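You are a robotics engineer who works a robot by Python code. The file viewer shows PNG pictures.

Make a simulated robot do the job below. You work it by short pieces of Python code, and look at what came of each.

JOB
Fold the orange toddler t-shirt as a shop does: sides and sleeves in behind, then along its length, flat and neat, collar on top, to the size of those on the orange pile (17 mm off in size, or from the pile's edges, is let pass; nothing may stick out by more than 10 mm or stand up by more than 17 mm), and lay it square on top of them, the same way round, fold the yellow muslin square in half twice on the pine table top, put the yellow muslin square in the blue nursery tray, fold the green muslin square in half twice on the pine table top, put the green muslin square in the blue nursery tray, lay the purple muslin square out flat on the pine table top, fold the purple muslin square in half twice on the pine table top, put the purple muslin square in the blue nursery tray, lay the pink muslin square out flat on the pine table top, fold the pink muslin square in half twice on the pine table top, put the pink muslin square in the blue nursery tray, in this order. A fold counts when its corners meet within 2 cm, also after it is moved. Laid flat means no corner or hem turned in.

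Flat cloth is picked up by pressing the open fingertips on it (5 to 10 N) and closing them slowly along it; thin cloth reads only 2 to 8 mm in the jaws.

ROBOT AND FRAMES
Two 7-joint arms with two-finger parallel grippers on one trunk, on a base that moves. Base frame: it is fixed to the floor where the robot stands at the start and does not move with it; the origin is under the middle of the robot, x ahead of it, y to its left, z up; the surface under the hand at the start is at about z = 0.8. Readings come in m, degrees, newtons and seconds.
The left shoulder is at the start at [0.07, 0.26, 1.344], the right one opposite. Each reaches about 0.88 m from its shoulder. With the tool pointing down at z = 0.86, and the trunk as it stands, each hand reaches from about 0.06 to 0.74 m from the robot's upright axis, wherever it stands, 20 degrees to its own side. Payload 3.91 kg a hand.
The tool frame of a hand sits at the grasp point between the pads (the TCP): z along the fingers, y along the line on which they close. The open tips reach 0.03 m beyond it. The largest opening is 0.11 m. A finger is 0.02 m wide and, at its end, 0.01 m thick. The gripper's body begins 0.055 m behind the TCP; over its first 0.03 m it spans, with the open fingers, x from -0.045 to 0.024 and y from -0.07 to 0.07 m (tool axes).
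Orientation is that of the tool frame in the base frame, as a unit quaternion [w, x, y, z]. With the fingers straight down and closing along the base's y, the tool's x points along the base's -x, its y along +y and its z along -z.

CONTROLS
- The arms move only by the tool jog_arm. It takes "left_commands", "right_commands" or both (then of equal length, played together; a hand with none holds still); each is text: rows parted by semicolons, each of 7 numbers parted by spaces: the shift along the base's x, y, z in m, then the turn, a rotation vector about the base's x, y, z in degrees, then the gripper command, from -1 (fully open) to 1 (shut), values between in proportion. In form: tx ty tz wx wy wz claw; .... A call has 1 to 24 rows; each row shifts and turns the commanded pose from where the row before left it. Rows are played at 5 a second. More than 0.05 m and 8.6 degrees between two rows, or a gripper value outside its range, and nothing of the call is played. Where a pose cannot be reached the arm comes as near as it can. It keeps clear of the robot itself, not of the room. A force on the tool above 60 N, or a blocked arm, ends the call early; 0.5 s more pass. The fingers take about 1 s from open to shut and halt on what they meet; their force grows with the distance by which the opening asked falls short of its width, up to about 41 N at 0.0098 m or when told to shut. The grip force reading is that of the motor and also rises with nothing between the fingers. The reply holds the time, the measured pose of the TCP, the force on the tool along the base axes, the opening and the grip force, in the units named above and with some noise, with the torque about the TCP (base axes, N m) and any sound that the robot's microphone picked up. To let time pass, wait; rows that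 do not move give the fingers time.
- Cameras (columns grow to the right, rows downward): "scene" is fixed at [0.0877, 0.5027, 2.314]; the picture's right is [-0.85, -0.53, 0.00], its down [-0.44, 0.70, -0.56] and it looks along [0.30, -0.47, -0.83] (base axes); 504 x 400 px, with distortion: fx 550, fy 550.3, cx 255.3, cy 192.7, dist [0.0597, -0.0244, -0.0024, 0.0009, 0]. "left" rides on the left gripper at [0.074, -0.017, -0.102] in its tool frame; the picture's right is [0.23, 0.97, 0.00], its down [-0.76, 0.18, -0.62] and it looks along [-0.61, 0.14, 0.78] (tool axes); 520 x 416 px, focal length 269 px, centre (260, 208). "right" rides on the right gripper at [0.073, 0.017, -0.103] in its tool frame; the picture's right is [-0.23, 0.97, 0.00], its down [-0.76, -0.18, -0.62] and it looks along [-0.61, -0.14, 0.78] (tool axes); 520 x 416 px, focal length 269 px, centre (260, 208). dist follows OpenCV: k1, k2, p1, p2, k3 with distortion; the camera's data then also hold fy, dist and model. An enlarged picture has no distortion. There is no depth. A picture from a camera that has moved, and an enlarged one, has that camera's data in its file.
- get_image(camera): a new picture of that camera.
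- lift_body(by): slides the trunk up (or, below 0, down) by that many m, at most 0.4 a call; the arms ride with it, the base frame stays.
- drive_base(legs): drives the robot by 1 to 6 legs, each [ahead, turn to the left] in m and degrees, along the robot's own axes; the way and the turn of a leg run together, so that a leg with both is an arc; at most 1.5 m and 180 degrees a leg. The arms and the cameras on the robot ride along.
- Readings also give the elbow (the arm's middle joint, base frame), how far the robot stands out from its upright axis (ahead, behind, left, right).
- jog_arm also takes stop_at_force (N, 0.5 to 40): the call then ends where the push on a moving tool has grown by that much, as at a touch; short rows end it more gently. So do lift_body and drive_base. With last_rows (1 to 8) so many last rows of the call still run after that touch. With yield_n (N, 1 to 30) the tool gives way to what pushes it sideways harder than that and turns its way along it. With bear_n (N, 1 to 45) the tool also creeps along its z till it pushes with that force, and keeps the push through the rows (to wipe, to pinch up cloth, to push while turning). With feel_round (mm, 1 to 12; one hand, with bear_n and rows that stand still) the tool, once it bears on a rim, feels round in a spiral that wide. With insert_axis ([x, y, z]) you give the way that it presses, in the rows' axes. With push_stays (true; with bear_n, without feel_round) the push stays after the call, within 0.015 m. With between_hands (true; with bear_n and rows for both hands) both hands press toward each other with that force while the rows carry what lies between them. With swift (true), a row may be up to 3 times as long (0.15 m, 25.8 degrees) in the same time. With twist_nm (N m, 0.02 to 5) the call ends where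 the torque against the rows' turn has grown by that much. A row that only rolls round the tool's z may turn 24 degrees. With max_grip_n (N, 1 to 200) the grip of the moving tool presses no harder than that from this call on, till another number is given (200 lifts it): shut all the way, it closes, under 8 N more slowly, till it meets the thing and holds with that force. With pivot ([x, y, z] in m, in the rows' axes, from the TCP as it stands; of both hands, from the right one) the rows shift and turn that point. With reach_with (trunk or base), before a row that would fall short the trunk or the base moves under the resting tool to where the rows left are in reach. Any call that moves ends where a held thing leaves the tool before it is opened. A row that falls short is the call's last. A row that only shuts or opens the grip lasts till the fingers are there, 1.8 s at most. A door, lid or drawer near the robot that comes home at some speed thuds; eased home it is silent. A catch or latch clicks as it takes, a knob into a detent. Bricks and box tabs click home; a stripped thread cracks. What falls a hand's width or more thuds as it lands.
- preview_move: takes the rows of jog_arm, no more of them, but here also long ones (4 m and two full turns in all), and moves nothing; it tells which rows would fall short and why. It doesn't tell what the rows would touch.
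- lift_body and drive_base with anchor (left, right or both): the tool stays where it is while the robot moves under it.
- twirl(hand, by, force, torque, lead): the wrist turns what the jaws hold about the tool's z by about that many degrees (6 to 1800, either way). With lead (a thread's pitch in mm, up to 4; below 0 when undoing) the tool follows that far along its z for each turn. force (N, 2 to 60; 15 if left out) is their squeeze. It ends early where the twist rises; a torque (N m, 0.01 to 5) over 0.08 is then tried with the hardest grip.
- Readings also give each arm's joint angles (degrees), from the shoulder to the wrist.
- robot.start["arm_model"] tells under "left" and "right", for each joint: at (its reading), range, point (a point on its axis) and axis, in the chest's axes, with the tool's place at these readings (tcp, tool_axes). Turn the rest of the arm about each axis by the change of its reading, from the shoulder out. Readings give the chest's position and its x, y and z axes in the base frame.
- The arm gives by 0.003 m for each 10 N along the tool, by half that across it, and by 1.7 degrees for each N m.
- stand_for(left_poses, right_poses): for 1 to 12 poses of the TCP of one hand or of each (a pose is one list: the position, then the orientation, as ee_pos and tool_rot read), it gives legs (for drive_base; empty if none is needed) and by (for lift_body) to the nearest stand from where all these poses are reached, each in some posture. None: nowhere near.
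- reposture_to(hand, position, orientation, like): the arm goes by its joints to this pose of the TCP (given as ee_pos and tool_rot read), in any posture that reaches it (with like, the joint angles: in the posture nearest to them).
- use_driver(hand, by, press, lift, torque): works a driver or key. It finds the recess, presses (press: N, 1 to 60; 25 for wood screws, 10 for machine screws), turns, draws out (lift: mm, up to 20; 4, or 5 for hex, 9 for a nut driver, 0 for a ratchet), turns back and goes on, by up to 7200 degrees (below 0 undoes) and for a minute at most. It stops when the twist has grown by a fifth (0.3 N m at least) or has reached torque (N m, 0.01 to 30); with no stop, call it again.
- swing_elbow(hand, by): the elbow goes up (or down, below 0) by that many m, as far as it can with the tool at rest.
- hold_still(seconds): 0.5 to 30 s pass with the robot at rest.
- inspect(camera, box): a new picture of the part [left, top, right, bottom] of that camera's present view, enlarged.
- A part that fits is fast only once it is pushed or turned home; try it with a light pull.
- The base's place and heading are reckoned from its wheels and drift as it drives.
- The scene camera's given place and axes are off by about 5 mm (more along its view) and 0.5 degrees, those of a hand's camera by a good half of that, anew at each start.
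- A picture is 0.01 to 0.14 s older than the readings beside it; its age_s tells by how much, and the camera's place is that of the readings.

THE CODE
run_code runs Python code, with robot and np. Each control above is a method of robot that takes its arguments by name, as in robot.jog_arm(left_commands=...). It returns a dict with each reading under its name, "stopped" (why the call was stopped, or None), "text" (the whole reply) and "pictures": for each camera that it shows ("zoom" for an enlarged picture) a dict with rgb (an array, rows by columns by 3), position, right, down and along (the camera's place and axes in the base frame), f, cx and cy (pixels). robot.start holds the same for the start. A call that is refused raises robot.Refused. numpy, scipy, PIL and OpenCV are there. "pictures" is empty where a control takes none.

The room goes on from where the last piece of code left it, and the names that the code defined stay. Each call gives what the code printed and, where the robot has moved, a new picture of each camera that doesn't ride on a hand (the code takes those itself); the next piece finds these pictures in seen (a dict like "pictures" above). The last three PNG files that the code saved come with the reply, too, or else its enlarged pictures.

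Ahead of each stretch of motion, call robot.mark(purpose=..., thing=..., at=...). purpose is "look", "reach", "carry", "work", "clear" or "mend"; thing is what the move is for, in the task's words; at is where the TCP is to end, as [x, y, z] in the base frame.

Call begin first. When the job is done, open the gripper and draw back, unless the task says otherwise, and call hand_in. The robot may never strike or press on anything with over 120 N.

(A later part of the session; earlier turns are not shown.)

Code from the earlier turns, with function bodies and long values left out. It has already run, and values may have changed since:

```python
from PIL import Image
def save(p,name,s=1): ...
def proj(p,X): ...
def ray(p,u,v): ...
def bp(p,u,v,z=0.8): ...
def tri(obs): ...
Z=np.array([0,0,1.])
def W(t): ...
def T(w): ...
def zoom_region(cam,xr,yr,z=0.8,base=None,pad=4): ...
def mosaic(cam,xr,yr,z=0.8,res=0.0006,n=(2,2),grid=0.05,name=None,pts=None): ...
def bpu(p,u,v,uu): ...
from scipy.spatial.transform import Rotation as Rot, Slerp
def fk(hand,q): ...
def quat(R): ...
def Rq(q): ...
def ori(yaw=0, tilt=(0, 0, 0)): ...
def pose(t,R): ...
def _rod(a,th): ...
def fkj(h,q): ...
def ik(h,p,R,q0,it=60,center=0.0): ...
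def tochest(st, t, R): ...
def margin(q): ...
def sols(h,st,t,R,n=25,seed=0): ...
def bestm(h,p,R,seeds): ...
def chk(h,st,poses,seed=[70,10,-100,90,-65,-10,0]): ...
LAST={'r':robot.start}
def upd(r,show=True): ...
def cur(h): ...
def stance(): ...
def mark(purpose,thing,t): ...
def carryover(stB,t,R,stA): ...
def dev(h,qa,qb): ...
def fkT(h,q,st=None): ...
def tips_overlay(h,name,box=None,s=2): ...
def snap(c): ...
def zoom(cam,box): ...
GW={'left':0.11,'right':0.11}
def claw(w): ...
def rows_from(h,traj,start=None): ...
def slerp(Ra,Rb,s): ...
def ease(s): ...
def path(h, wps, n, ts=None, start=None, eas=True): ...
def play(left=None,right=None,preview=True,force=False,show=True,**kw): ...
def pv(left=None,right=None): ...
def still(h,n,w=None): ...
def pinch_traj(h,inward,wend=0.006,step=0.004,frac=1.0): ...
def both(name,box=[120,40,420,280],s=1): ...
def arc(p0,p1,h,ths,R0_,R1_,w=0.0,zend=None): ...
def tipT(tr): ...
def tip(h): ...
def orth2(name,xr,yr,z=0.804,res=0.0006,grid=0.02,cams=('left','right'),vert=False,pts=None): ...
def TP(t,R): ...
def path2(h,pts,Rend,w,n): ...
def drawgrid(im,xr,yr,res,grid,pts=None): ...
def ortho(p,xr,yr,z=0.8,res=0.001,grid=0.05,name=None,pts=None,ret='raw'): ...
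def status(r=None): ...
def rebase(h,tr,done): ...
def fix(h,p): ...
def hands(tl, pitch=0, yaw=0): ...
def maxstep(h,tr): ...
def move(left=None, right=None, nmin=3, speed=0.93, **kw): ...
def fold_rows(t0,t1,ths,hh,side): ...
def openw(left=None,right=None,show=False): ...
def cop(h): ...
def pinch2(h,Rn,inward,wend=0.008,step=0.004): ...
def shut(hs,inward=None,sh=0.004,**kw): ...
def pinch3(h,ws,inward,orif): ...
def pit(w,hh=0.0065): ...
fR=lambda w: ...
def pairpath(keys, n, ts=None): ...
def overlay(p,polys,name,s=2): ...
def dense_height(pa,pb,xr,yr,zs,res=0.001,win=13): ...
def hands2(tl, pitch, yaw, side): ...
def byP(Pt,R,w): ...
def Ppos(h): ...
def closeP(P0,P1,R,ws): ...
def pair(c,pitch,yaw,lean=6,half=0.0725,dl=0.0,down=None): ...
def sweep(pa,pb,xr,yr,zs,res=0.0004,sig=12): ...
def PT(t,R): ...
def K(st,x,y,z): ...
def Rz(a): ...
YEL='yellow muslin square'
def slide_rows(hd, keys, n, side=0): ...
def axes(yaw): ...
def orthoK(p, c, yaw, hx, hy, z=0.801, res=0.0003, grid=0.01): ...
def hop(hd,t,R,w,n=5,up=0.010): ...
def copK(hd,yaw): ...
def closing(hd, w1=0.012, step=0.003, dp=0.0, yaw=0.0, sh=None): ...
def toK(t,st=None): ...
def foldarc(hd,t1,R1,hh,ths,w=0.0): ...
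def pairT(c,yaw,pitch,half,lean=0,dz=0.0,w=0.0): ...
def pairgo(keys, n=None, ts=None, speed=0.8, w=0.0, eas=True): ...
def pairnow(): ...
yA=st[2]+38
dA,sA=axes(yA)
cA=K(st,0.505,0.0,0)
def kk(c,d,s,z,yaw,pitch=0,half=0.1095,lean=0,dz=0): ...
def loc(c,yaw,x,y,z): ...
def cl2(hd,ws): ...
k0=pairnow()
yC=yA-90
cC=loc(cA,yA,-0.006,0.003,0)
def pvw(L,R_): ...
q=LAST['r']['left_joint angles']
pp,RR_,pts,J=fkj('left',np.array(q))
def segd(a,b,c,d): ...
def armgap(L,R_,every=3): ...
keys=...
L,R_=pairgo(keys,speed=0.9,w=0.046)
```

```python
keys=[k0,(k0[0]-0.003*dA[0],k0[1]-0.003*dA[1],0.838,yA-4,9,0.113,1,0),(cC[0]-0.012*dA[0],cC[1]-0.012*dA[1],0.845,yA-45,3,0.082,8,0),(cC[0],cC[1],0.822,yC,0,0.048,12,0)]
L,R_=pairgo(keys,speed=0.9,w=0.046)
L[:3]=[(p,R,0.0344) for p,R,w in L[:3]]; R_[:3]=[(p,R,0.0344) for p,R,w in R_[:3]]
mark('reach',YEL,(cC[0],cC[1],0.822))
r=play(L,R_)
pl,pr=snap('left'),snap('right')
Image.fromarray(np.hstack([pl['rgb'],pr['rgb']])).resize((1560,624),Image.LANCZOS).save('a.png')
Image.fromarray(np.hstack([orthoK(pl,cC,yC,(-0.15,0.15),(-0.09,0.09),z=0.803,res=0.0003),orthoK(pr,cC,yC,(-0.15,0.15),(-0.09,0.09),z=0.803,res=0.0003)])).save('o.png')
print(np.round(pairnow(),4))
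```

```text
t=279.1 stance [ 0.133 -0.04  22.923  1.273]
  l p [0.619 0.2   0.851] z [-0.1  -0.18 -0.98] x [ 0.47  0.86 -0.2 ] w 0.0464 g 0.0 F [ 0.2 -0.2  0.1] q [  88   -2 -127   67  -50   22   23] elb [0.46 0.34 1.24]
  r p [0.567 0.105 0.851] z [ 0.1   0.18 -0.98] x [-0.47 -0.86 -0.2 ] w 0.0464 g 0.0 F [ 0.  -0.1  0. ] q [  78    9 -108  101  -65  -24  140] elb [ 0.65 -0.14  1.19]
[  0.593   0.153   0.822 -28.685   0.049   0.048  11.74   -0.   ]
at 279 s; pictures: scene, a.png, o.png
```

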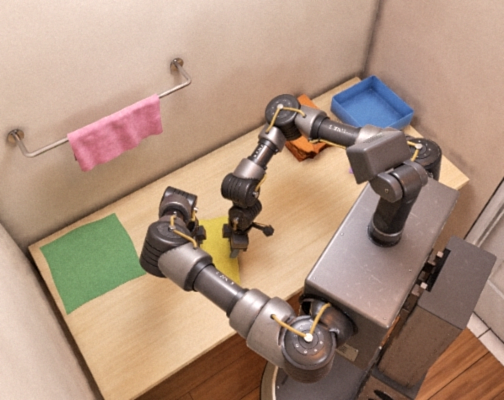

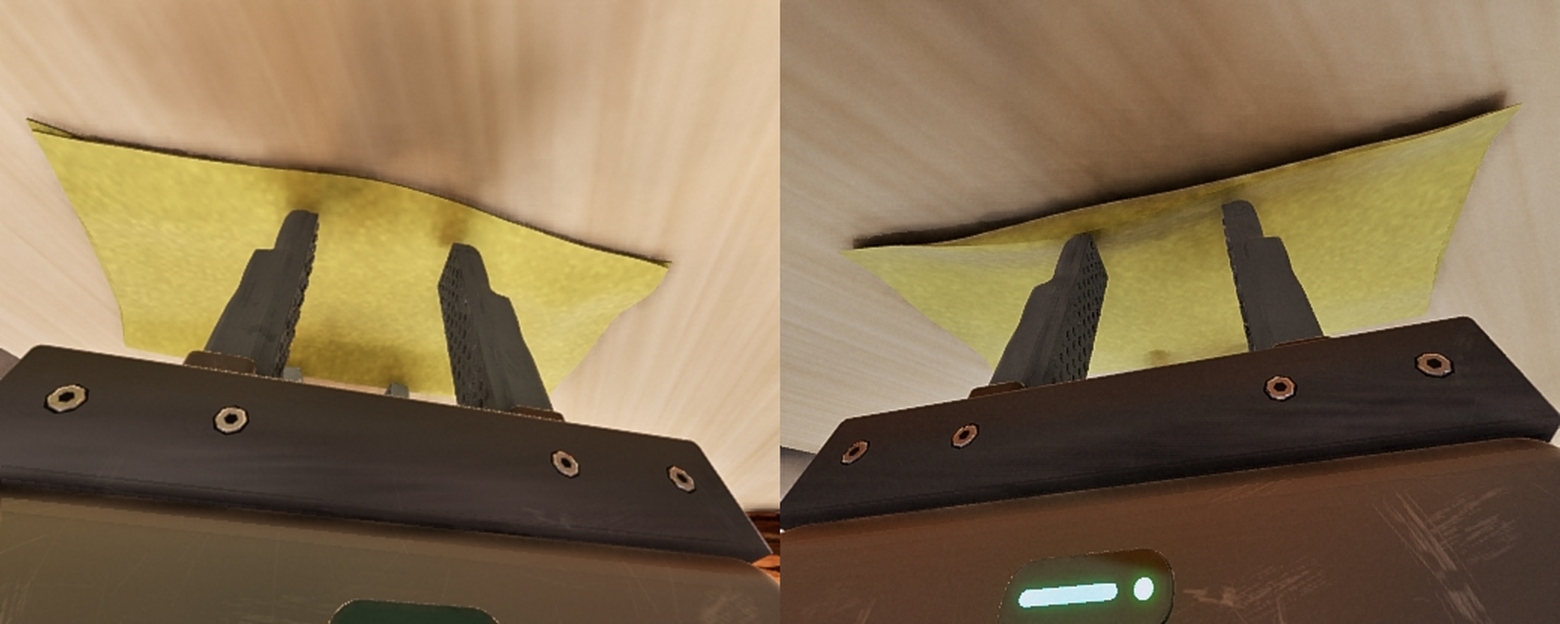

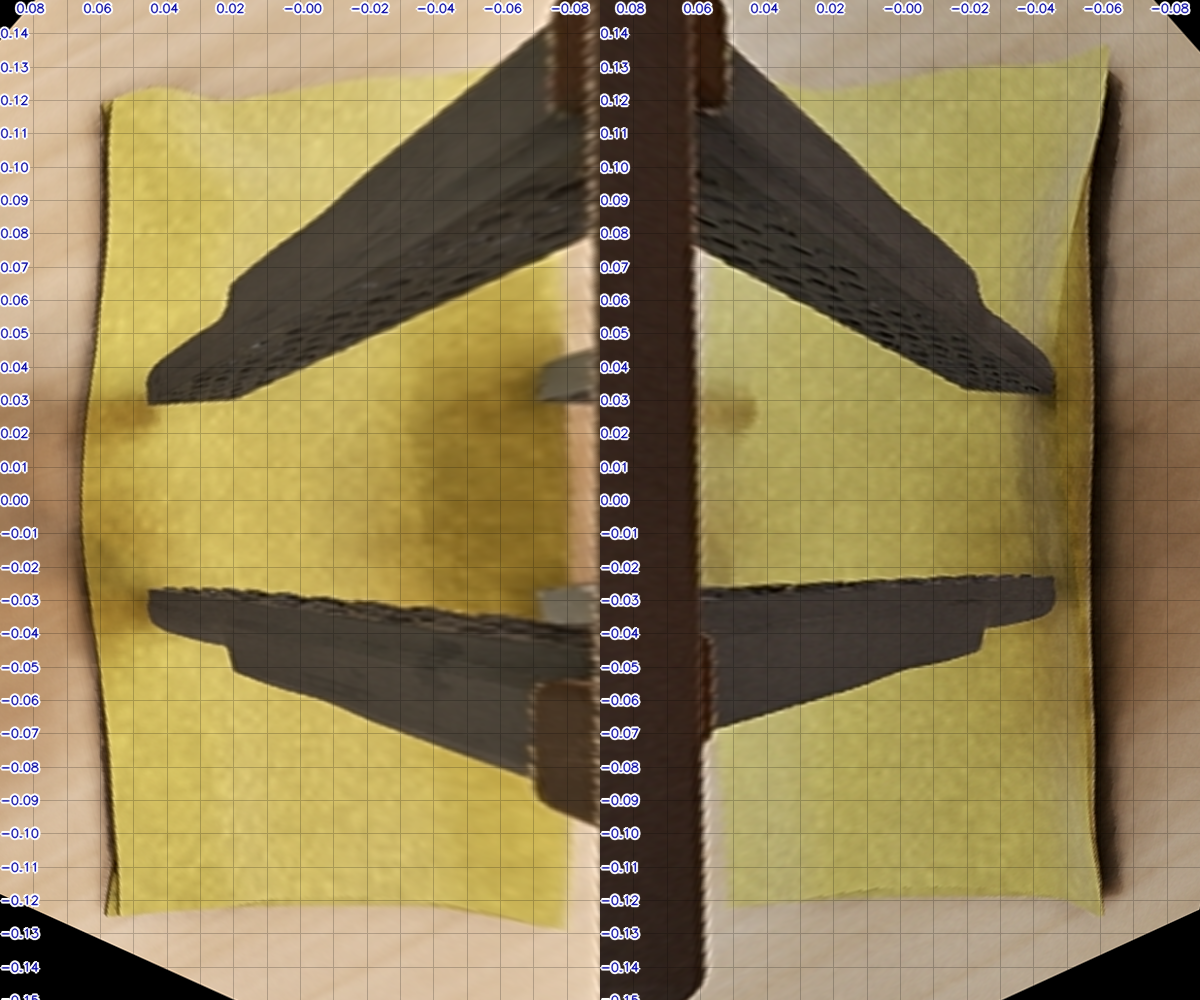

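```python
RL,RR=hands2(12.3,0,yC,0),hands2(12.3,0,yC,1)
tl=loc(cC,yC,-0.002,0.047,0.808); tr_=loc(cC,yC,0.0035,-0.045,0.809)
mark('reach',YEL,(tl+tr_)/2)
r=play(path2('left',[TP(tl,RL)],RL,0.046,3),path2('right',[TP(tr_,RR)],RR,0.046,3),show=False)
r=play(still('left',5),still('right',5),bear_n=8); print(copK('left',yC),copK('right',yC),tip('left'),tip('right'))
```

```text
* left_mean force : [0.98, 0.31, 4.13]
  * right_mean force : [0.24, -0.57, 2.92]
t=281.4 stance [ 0.132 -0.04  22.923  1.273]
  l p [0.616 0.2   0.833] z [-0.1  -0.18 -0.98] x [ 0.48  0.85 -0.21] w 0.0464 g 0.1 F [1.4 1.1 8.8] q [  85   -2 -128   65  -49   22   21] elb [0.46 0.33 1.22]
  r p [0.571 0.108 0.834] z [ 0.11  0.19 -0.98] x [-0.48 -0.85 -0.22] w 0.0462 g 0.1 F [ 1.  -0.4  7.1] q [  76    9 -108   98  -62  -26  137] elb [ 0.65 -0.14  1.17]
[-0.007  0.01 ] [-0.025 -0.011] [0.613 0.194 0.804] [0.574 0.113 0.805]
at 281 s; pictures: scene
```

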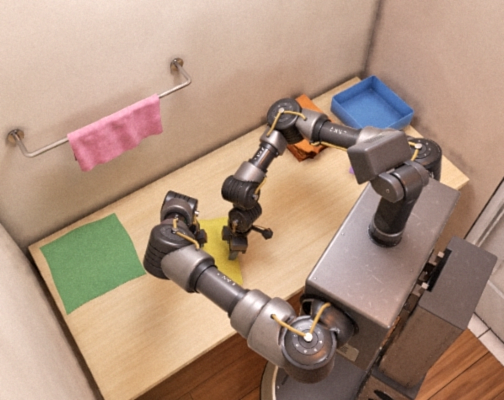

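```python
def balance(hs,yaw,tol=0.4,bear=8,it=3):
    a,b=axes(yaw)
    for _ in range(it):
        tr={}
        for hd in hs:
            c=copK(hd,yaw)[0]; hw=GW[hd]/2+0.005; F=T(LAST['r'][hd+'_ft_force'])[2]
            if abs(c)>tol*hw or F<4:
                dp=1.7*F*c*1.1+(0.3*np.sign(c) if abs(c)>0.8*hw else 0)
                p,R=cur(hd); t=tip(hd); Rn=Rot.from_rotvec(-np.radians(dp)*b).as_matrix()@R
                tr[hd]=[(TP(t,Rn),Rn,GW[hd])]*3; print(hd,'cop',c,'dp %.2f'%dp)
        if not tr: break
        play(tr.get('left'),tr.get('right'),bear_n=bear,show=False)
    print({hd:(copK(hd,yaw),round(float(T(LAST['r'][hd+'_ft_force'])[2]),1)) for hd in hs})
balance(['left','right'],yC)
```

```text
right cop -0.025 dp -0.63
{'left': (array([-0.009,  0.009]), 8.2), 'right': (array([ 0.01, -0.01]), 7.1)}
at 282 s; pictures: scene
```

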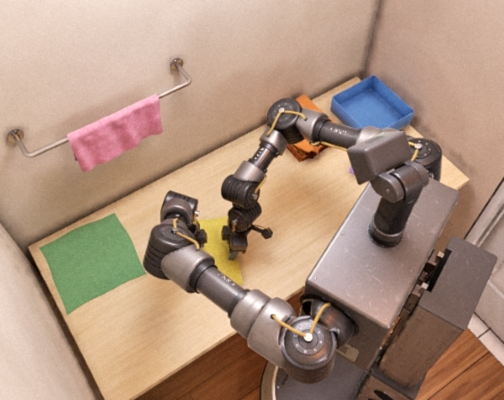

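```python
def dpof(hd,yaw): return 1.7*8*copK(hd,yaw)[0]
r=play(closing('left',dp=dpof('left',yC),yaw=yC,step=0.00367),closing('right',dp=dpof('right',yC),yaw=yC,step=0.00367),bear_n=8)
print(copK('left',yC),copK('right',yC))
both('a.png',[160,60,360,220])
```

```text
* left_mean force : [0.55, -0.61, 7.96]
  * right_mean force : [-0.39, -0.01, 8.16]
t=285.8 stance [ 0.131 -0.04  22.917  1.273]
  l p [0.616 0.199 0.833] z [-0.1  -0.19 -0.98] x [ 0.48  0.85 -0.21] w 0.0131 g 1.8 F [ 1.  -0.3  8.2] q [  85   -2 -128   64  -49   22   21] elb [0.46 0.33 1.22]
  r p [0.571 0.108 0.834] z [ 0.1   0.19 -0.98] x [-0.48 -0.85 -0.22] w 0.0133 g 2.0 F [-0.8 -0.2  8.6] q [  76    9 -108   98  -62  -26  137] elb [ 0.65 -0.14  1.17]
[-0.008  0.01 ] [-0.008 -0.006]
at 286 s; pictures: scene, a.png
```

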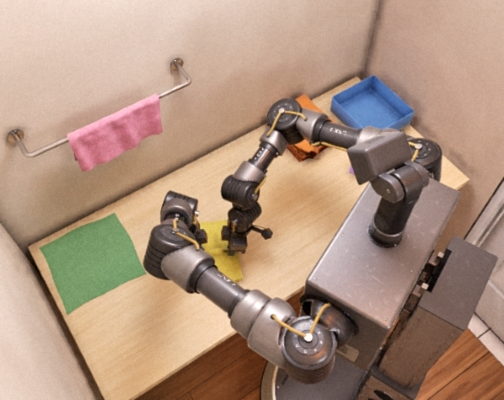

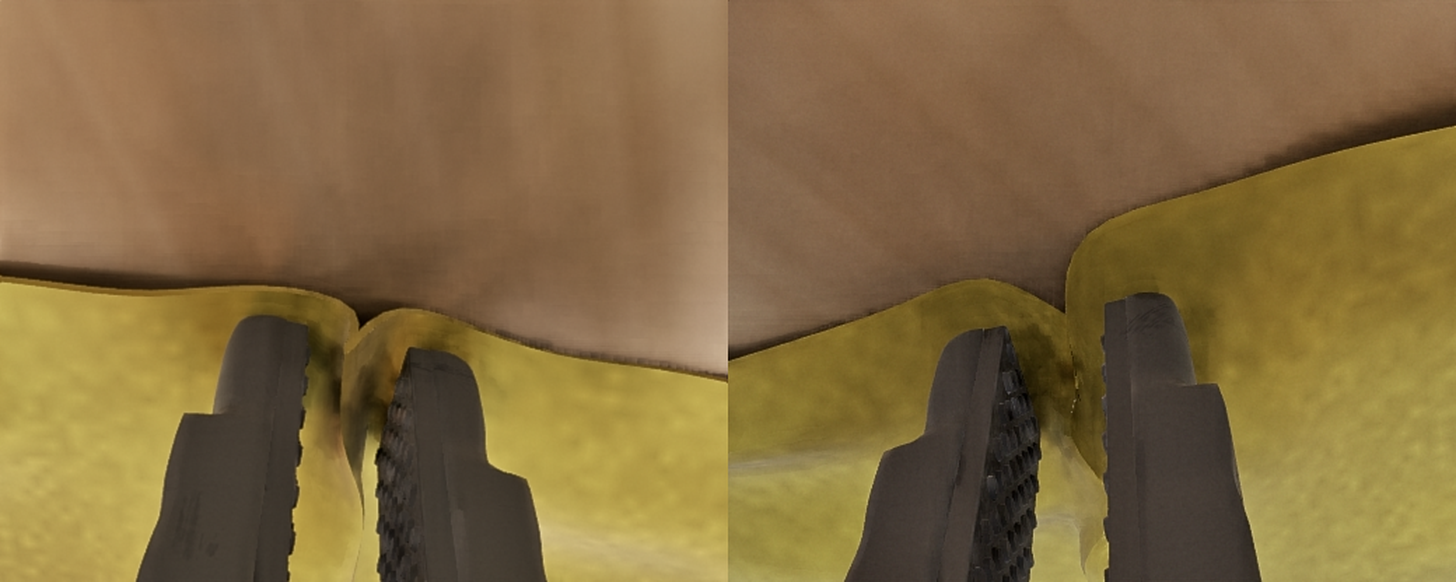

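```python
r=play(cl2('left',[0]),cl2('right',[0]),bear_n=7)
both('a.png',[200,100,320,196])
zs=zoom('scene',[175,205,285,305]); save(zs,'s.png',2)
```

```text
t=291.2 stance [ 0.132 -0.041 22.923  1.273]
  l p [0.616 0.199 0.833] z [-0.1  -0.18 -0.98] x [ 0.48  0.85 -0.21] w 0.0034 g 4.4 F [ 1.2 -0.2  5. ] q [  85   -3 -128   64  -50   22   21] elb [0.46 0.33 1.22]
  r p [0.571 0.108 0.834] z [ 0.1   0.19 -0.98] x [-0.48 -0.85 -0.22] w 0.0019 g 41.0 F [ 0.6 -0.7 10. ] q [  76   10 -108   98  -63  -26  137] elb [ 0.65 -0.14  1.17]
at 291 s; pictures: scene, a.png, s.png
```

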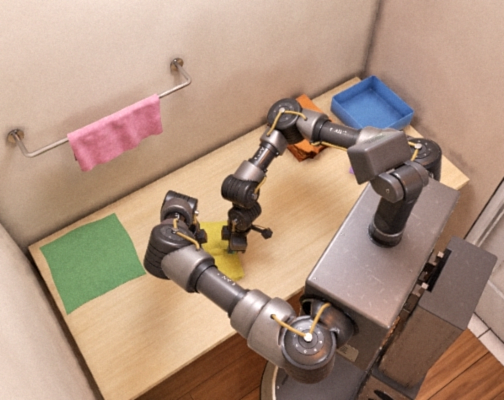

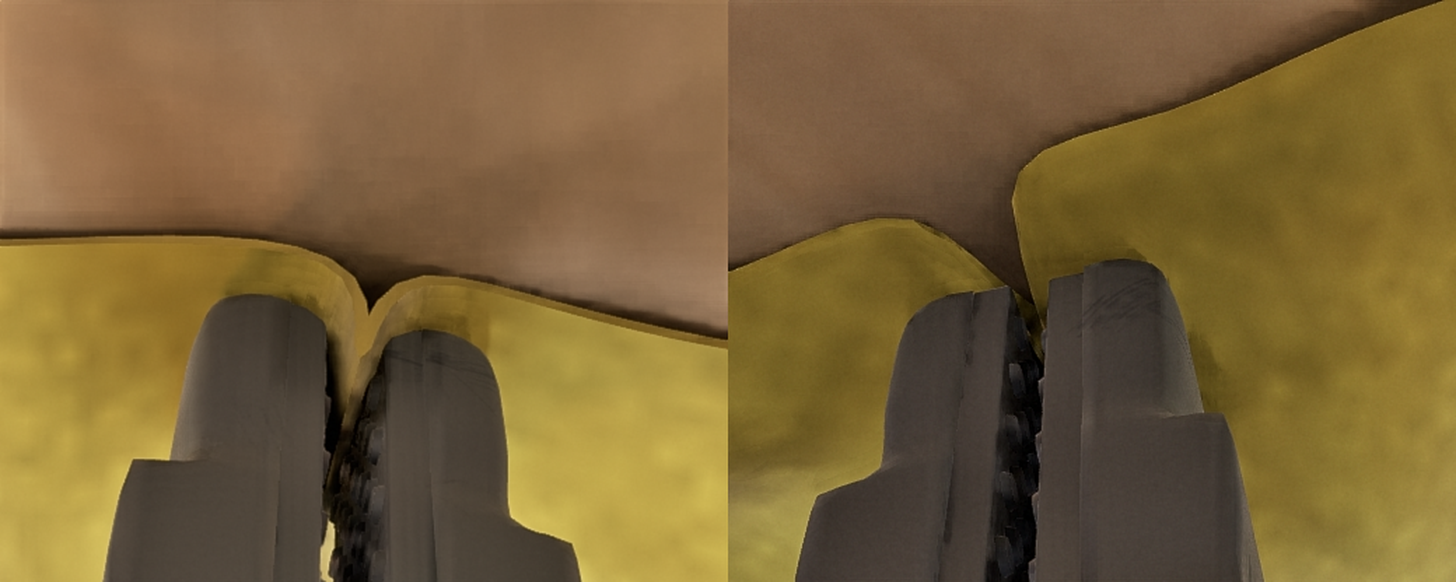

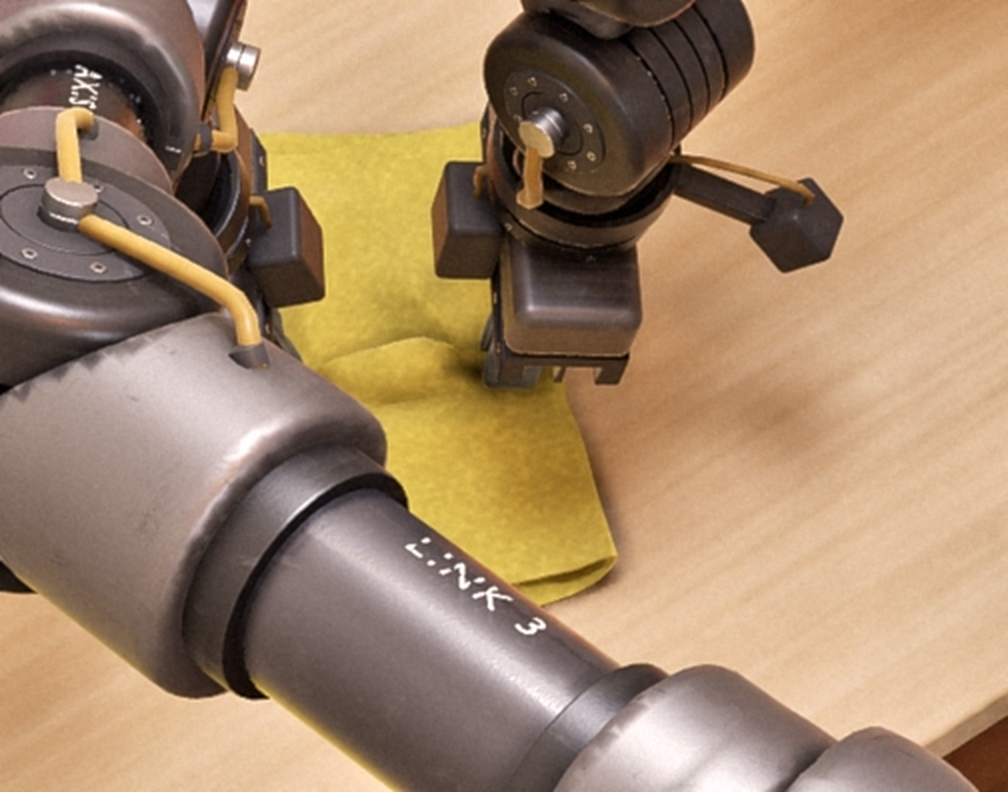

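```python
def both_shift(d,n=3,w=0.0):
    out=[]
    for hd in ('left','right'):
        p,R=cur(hd); out.append([(p+np.array(d)*ease(i/n),R,w) for i in range(1,n+1)])
    return out
mark('work',YEL,(cC[0],cC[1],0.835))
r=play(*both_shift((0,0,0.03),4))
both('a.png',[130,60,390,268])
zs=zoom('scene',[175,205,285,305]); save(zs,'s.png',2)
```

```text
t=292.3 stance [ 0.133 -0.04  22.923  1.273]
  l p [0.616 0.2   0.86 ] z [-0.11 -0.18 -0.98] x [ 0.48  0.85 -0.21] w 0.0023 g 40.9 F [ 0.2 -0.1 -0.1] q [  88   -1 -126   68  -52   22   22] elb [0.46 0.34 1.24]
  r p [0.572 0.107 0.86 ] z [ 0.1   0.19 -0.98] x [-0.48 -0.85 -0.21] w 0.0019 g 41.1 F [ 0.1  0.1 -0.5] q [  78   10 -106  101  -66  -24  140] elb [ 0.65 -0.14  1.19]
at 292 s; pictures: scene, a.png, s.png
```

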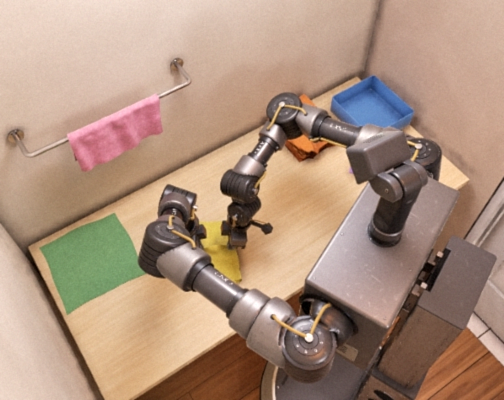

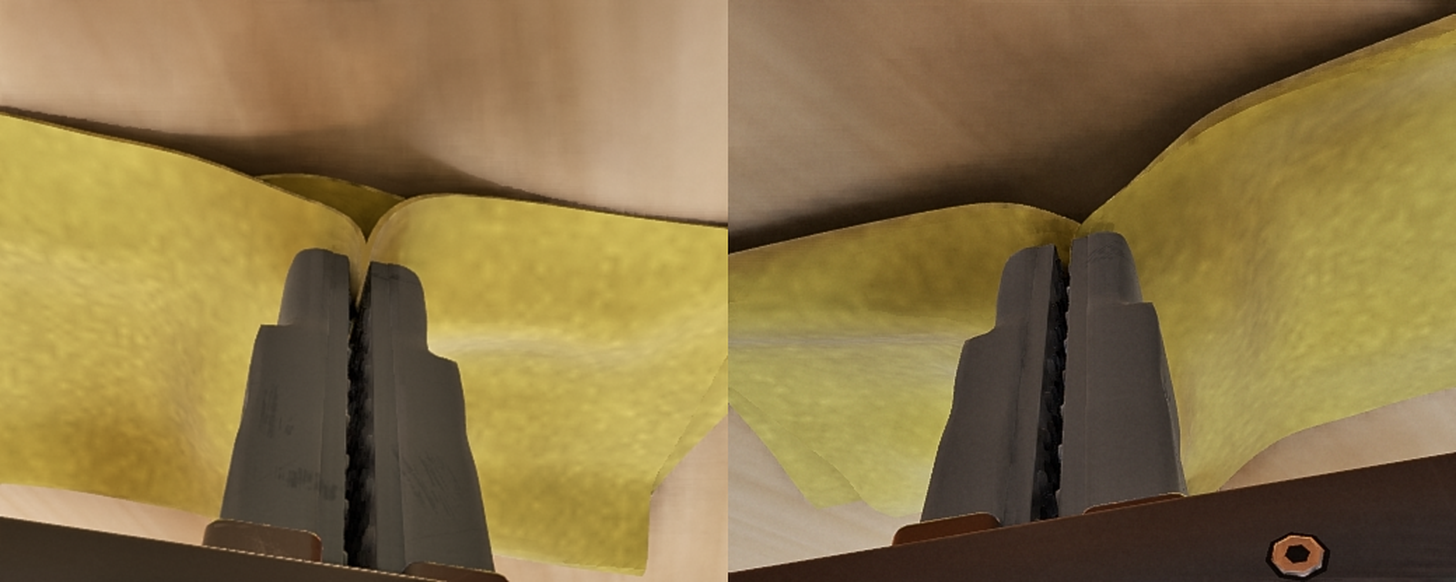

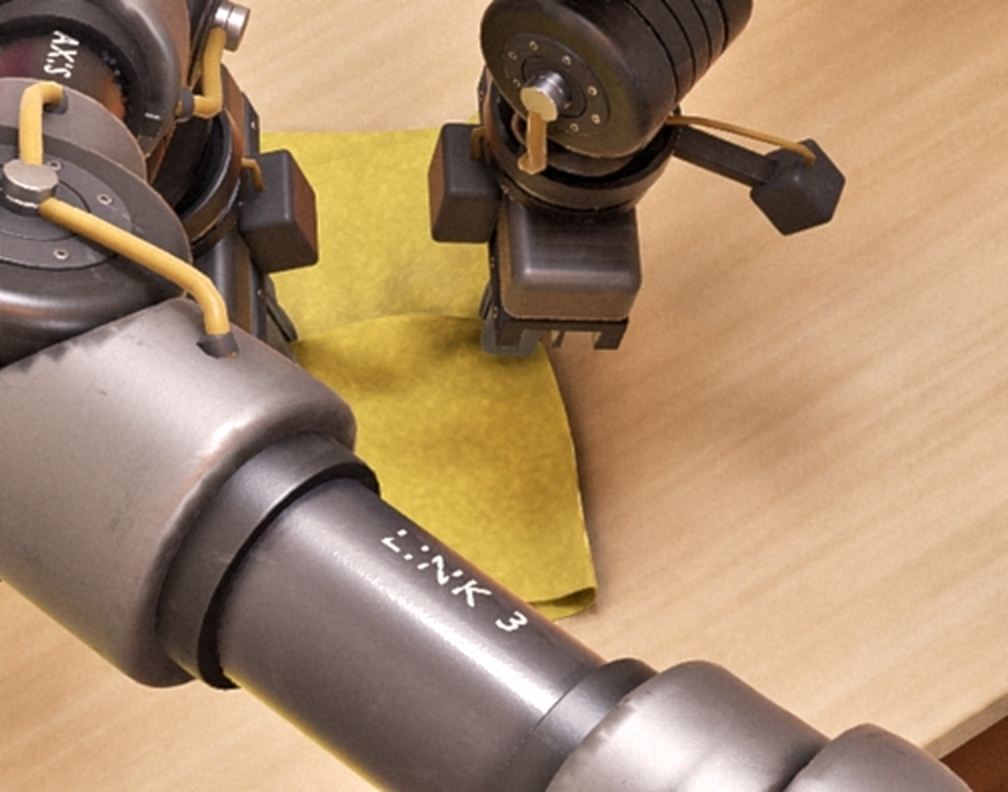

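```python
pl,pr=snap('left'),snap('right')
Image.fromarray(np.hstack([pl['rgb'],pr['rgb']])).resize((1560,624),Image.LANCZOS).save('a.png')
Image.fromarray(np.hstack([orthoK(pl,cC,yC,(-0.15,0.15),(-0.09,0.09),z=0.802,res=0.0003),orthoK(pr,cC,yC,(-0.15,0.15),(-0.09,0.09),z=0.802,res=0.0003)])).save('o.png')
z1=zoom('left',[40,60,200,188]); z2=zoom('left',[300,100,460,228]); z3=zoom('left',[190,90,310,186])
Image.fromarray(np.hstack([z1['rgb'],z3['rgb'],z2['rgb']])).save('b.png')
```

```text
at 292 s; pictures: a.png, o.png, b.png
```

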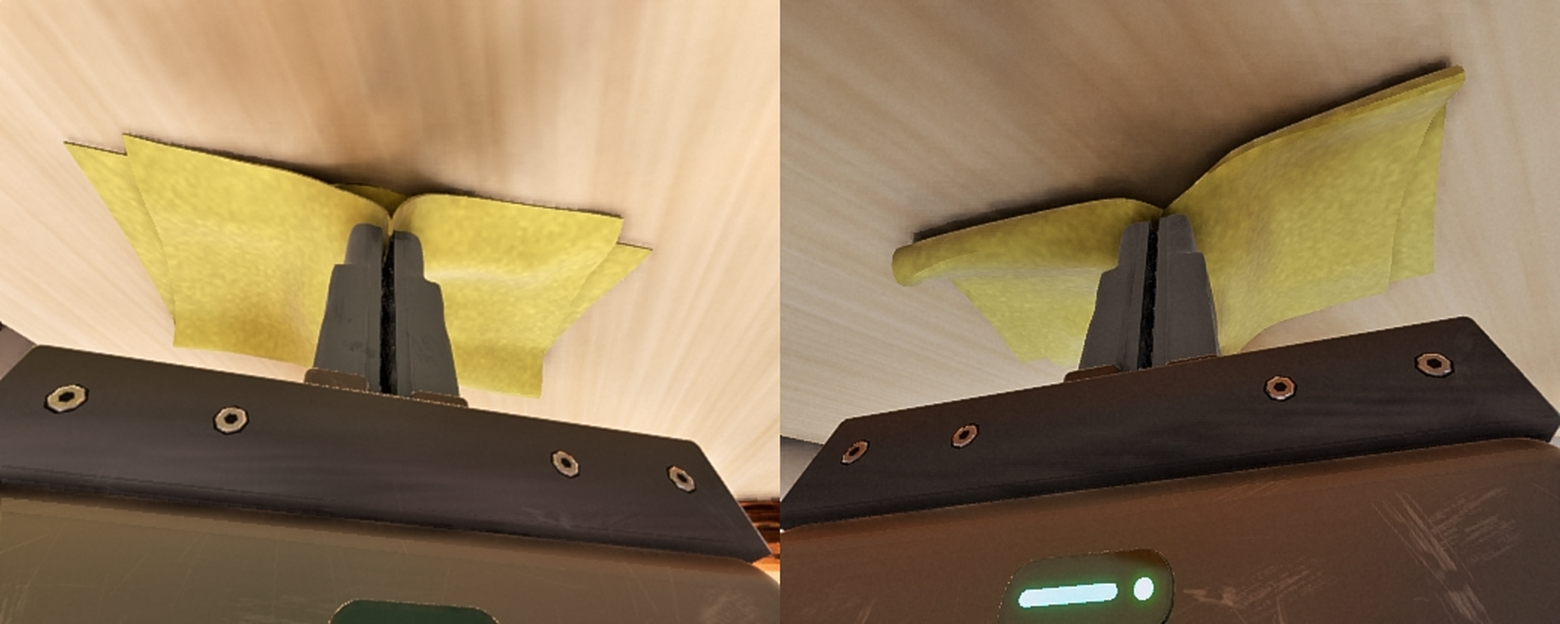

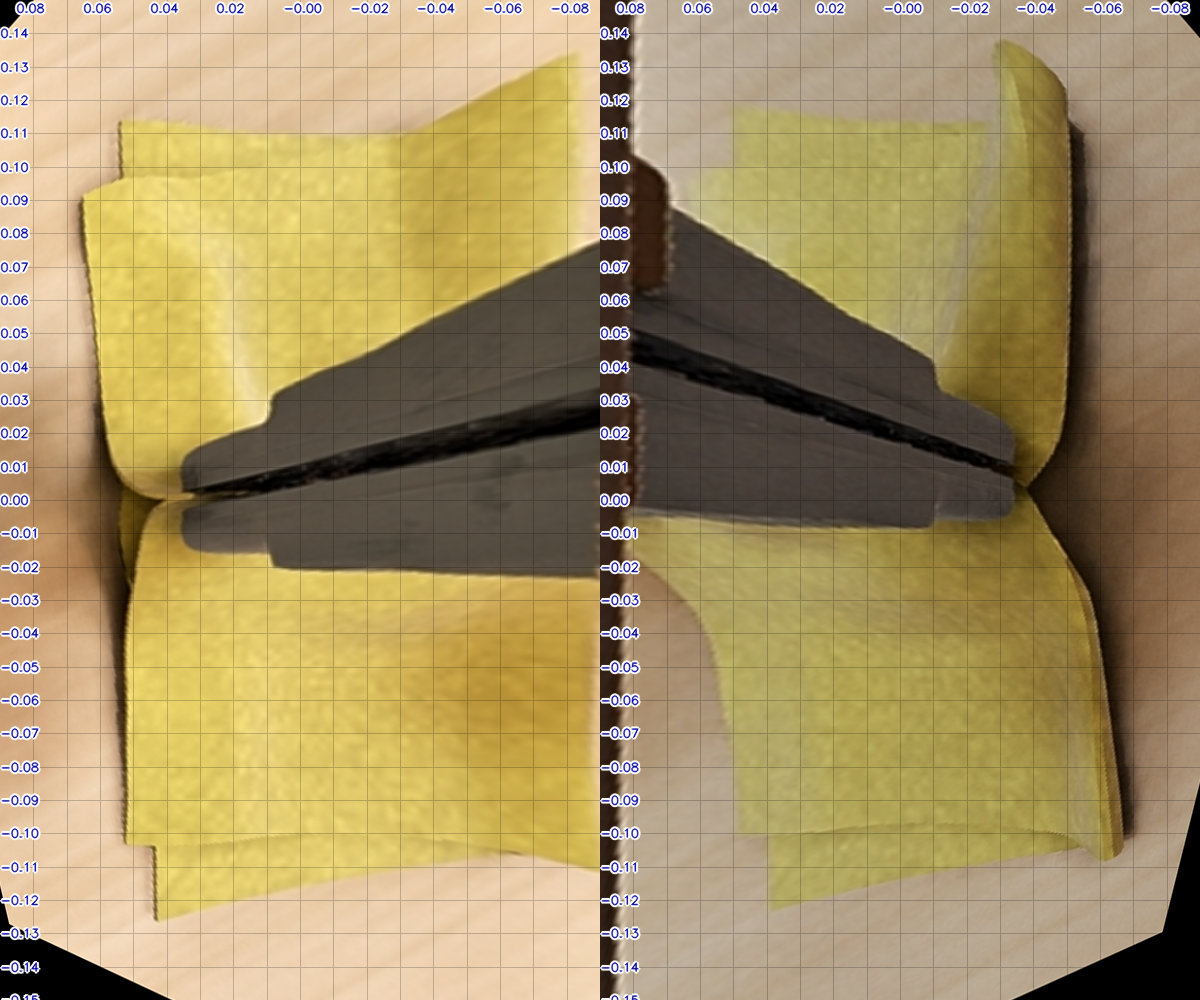

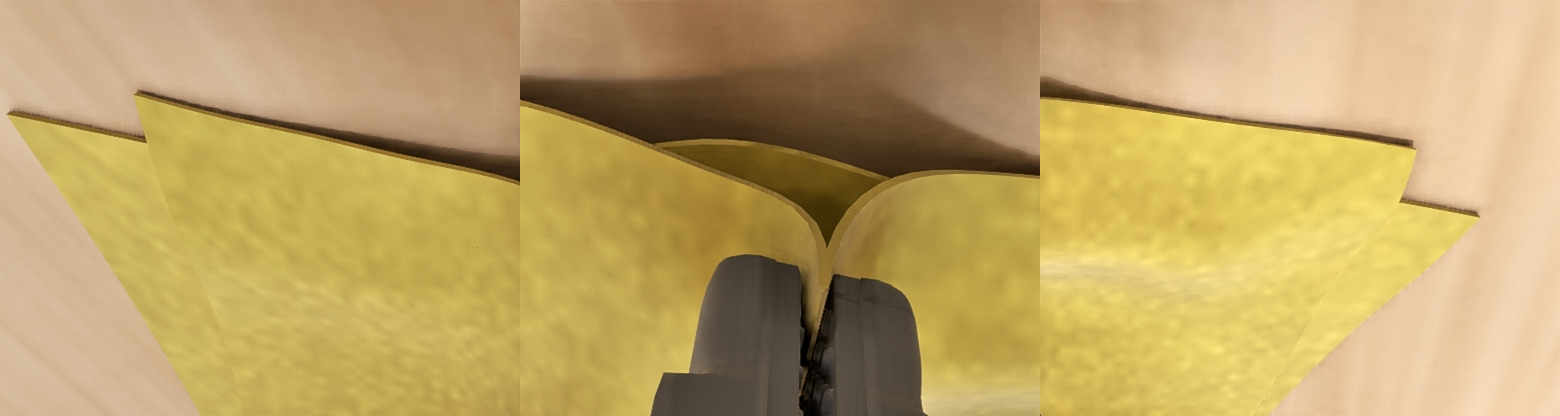

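```python
RL=hands2(15,0,yC,0)
tl=loc(cC,yC,-0.003,0.030,0.809)
mark('mend',YEL,tl)
r=play(path('left',[(TP(loc(cC,yC,-0.003,0.033,0.822),RL),RL,0),(TP(tl,RL),RL,0)],5),None,show=False)
r=play(still('left',4),None,bear_n=7); print(copK('left',yC),tip('left'))
save(zoom('left',[160,60,360,220]),'a.png',2)
```

```text
* left_mean force : [0.63, 0.42, 3.31]
  * right_mean force : [0.12, -0.1, -0.39]
t=294.6 stance [ 0.132 -0.04  22.928  1.273]
  l p [0.608 0.187 0.834] z [-0.12 -0.22 -0.97] x [ 0.47  0.84 -0.25] w 0.0025 g 41.3 F [0.6 1.6 7.6] q [  85   -2 -126   66  -50   22   21] elb [0.45 0.34 1.22]
  r p [0.571 0.108 0.861] z [ 0.1   0.19 -0.98] x [-0.48 -0.85 -0.21] w 0.0019 g 40.5 F [ 0.1 -0.1 -0.5] q [  78   10 -106  101  -66  -24  140] elb [ 0.65 -0.14  1.19]
[-0.007  0.015] [0.604 0.18  0.805]
at 295 s; pictures: scene, a.png
```

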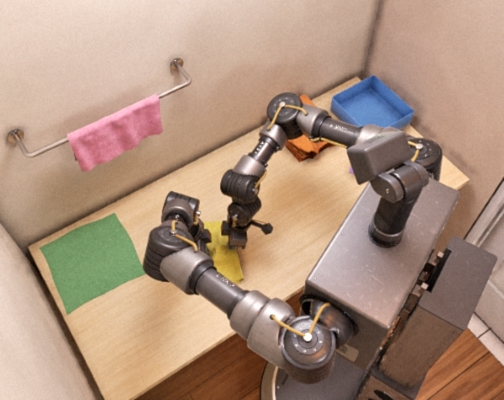

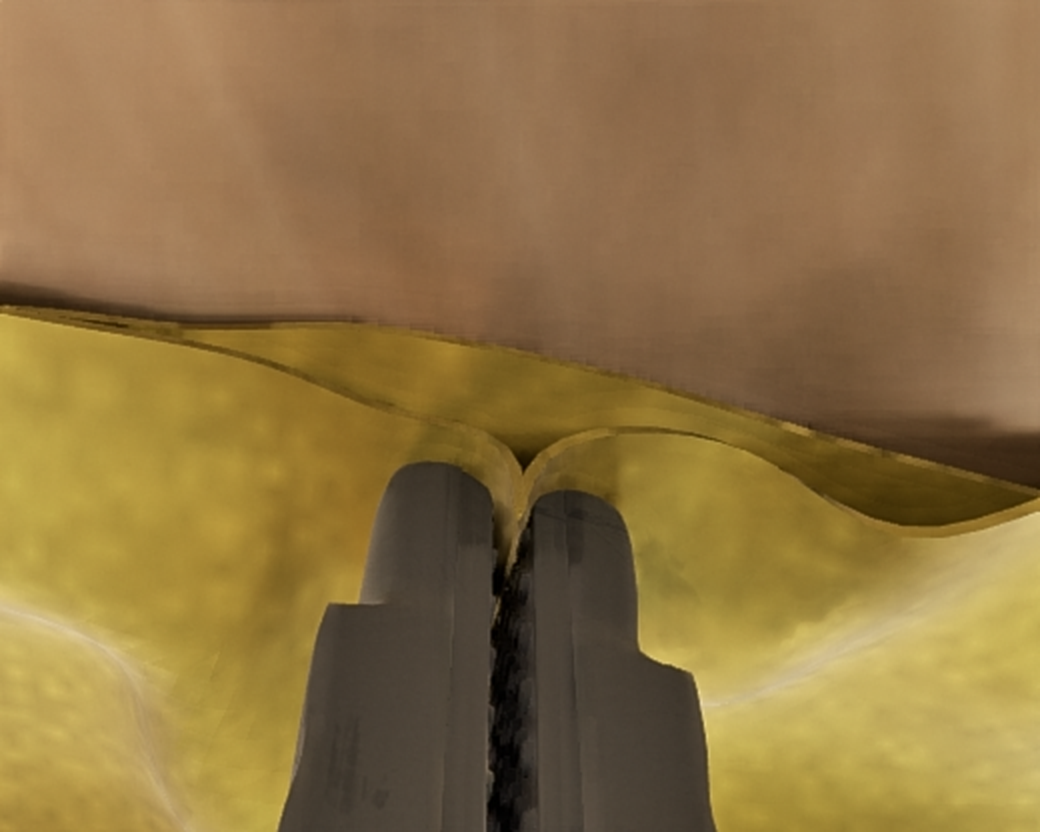

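```python
p,R=cur('left'); t=tip('left'); a,b=axes(yC); Rn=Rot.from_rotvec(-np.radians(-0.15)*b).as_matrix()@R
L=[(TP(t,Rn),Rn,w) for w in (0.012,0.018,0.024,0.030,0.036,0.040)]
r=play(L,None,bear_n=7); print(copK('left',yC),tip('left'))
save(zoom('left',[140,50,380,242]),'a.png',2)
pl=snap('left')
Image.fromarray(orthoK(pl,cC,yC,(-0.14,0.14),(-0.03,0.09),z=0.802,res=0.00028)).save('o.png')
```

```text
* left_mean force : [0.53, -0.33, 6.67]
  * right_mean force : [0.04, -0.02, -0.43]
t=297.0 stance [ 0.132 -0.04  22.923  1.273]
  l p [0.608 0.186 0.834] z [-0.13 -0.22 -0.97] x [ 0.47  0.84 -0.26] w 0.0397 g 0.0 F [ 0.7 -0.4  6.5] q [  84   -2 -126   65  -50   23   21] elb [0.46 0.34 1.22]
  r p [0.571 0.107 0.861] z [ 0.1   0.19 -0.98] x [-0.48 -0.85 -0.21] w 0.0019 g 41.0 F [ 0.1  0.  -0.3] q [  78   10 -106  101  -66  -24  140] elb [ 0.65 -0.14  1.19]
[-0.004  0.01 ] [0.604 0.179 0.805]
at 297 s; pictures: scene, a.png, o.png
```

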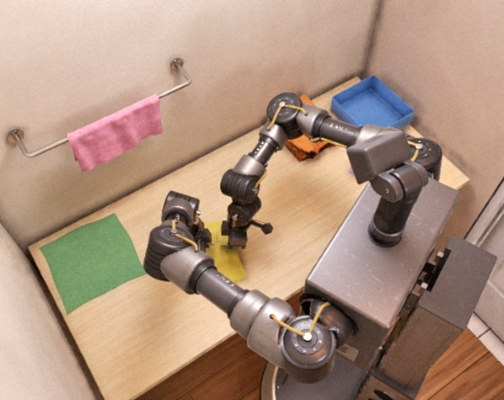

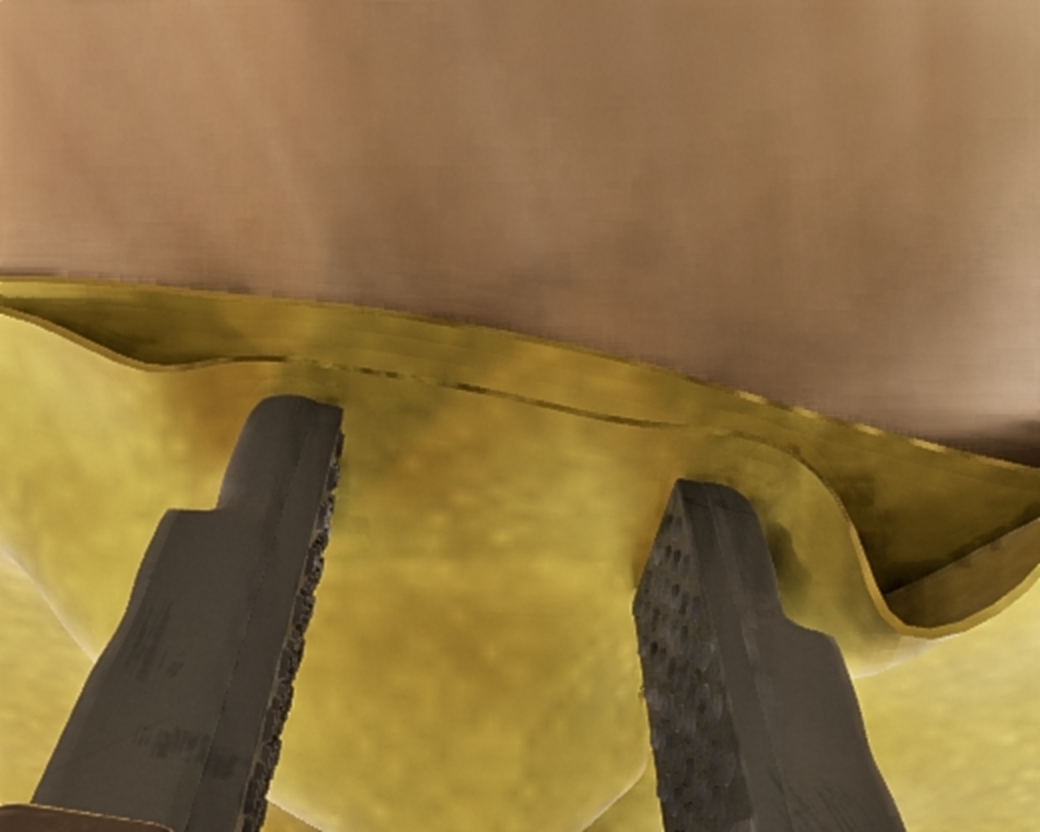

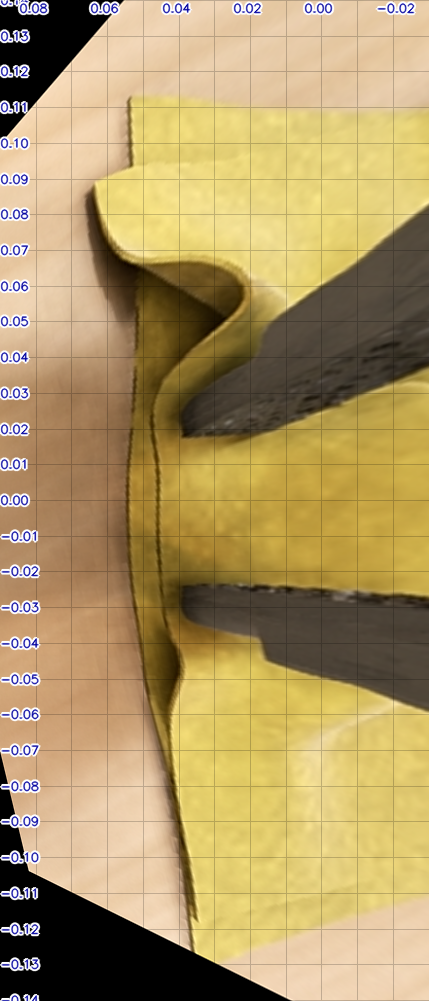

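```python
p,R=cur('left'); t=tip('left'); a,b=axes(yC)
r=play([(p-0.0015*b,R,0.04),(p-0.003*b,R,0.04)],None,bear_n=6,show=False)
RL=hands2(14,-0.1,yC,0); tl=loc(cC,yC,-0.0055,0.0405,0.807)
p,R=cur('left')
L=[(p+Z*0.006,R,0.04),(TP(loc(cC,yC,-0.0045,0.036,0.811),RL),RL,0.042),(TP(tl+Z*0.002,RL),RL,0.042),(TP(tl,RL),RL,0.042)]
r=play(L,None,show=False)
r=play(still('left',4),None,bear_n=8); print(copK('left',yC),tip('left'))
save(zoom('left',[140,50,380,242]),'a.png',2)
```

```text
* left_mean force : [0.45, 0.73, 6.57]
  * right_mean force : [0.09, 0.04, -0.4]
t=300.2 stance [ 0.132 -0.04  22.923  1.273]
  l p [0.61  0.196 0.833] z [-0.11 -0.21 -0.97] x [ 0.47  0.85 -0.24] w 0.0414 g 0.0 F [0.3 0.8 7.7] q [  85   -1 -126   65  -50   22   21] elb [0.45 0.34 1.22]
  r p [0.571 0.107 0.86 ] z [ 0.1   0.19 -0.98] x [-0.48 -0.85 -0.21] w 0.0019 g 40.8 F [ 0.   0.  -0.6] q [  78   10 -106  101  -66  -24  140] elb [ 0.65 -0.14  1.19]
[-0.007  0.007] [0.607 0.19  0.804]
at 300 s; pictures: scene, a.png
```

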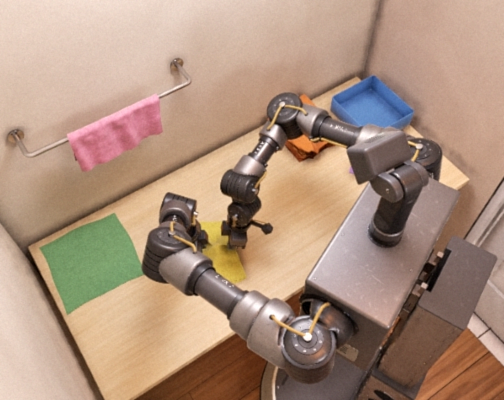

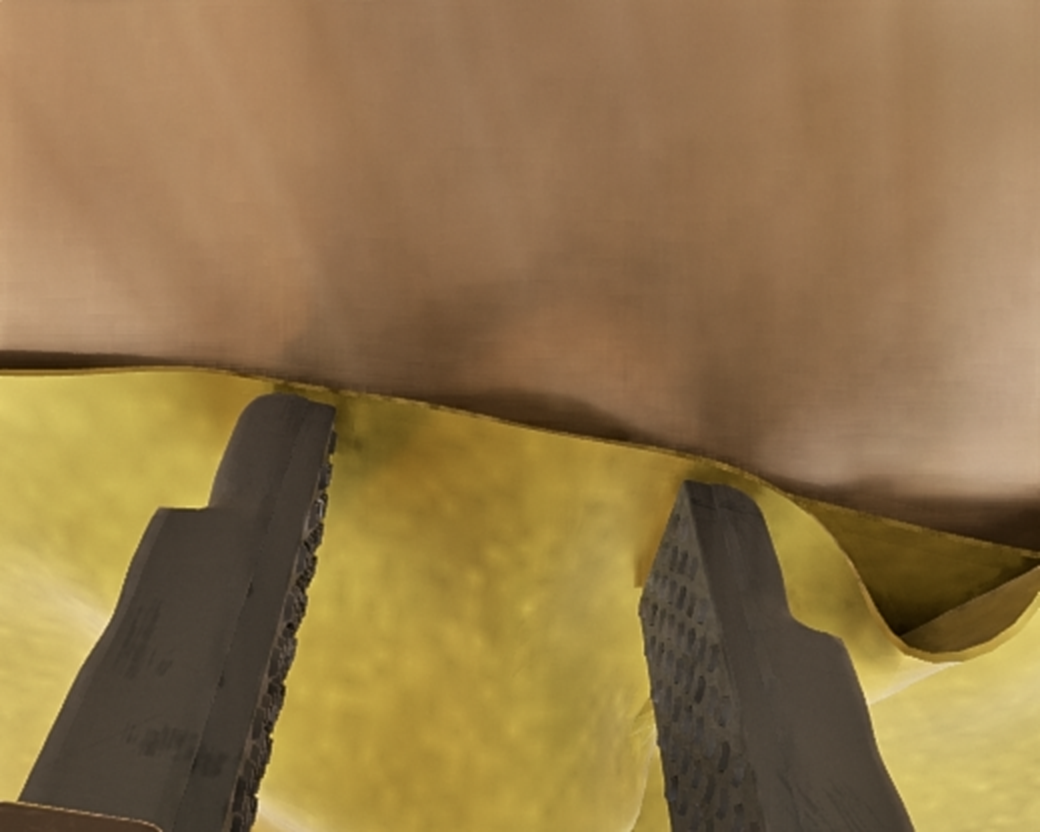

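```python
RR=hands2(12,0,yC,1); p,R=cur('left')
mark('mend',YEL,loc(cC,yC,0.003,-0.061,0.81))
L=[(p+Z*0.010,R,0.042),(p+Z*0.016,R,0.042)]
R_=still('right',2)+path('right',[(TP(loc(cC,yC,0.003,-0.055,0.818),RR),RR,0),(TP(loc(cC,yC,0.003,-0.062,0.810),RR),RR,0)],4)
r=play(L,R_)
both('a.png',[110,50,410,290])
pl,pr=snap('left'),snap('right')
Image.fromarray(np.hstack([orthoK(pl,cC,yC,(-0.15,0.15),(-0.09,0.09),z=0.802,res=0.0003),orthoK(pr,cC,yC,(-0.15,0.15),(-0.09,0.09),z=0.802,res=0.0003)])).save('o.png')
```

```text
t=301.8 stance [ 0.133 -0.04  22.923  1.273]
  l p [0.61  0.196 0.846] z [-0.12 -0.21 -0.97] x [ 0.47  0.85 -0.24] w 0.0416 g 0.1 F [ 0.5 -0.1 -0.3] q [  86   -1 -125   67  -51   22   21] elb [0.45 0.35 1.23]
  r p [0.563 0.092 0.839] z [ 0.1   0.19 -0.98] x [-0.47 -0.85 -0.21] w 0.0019 g 41.3 F [-0.2 -0.1  0.2] q [  76   11 -107  102  -65  -27  140] elb [ 0.65 -0.15  1.17]
at 302 s; pictures: scene, a.png, o.png
```

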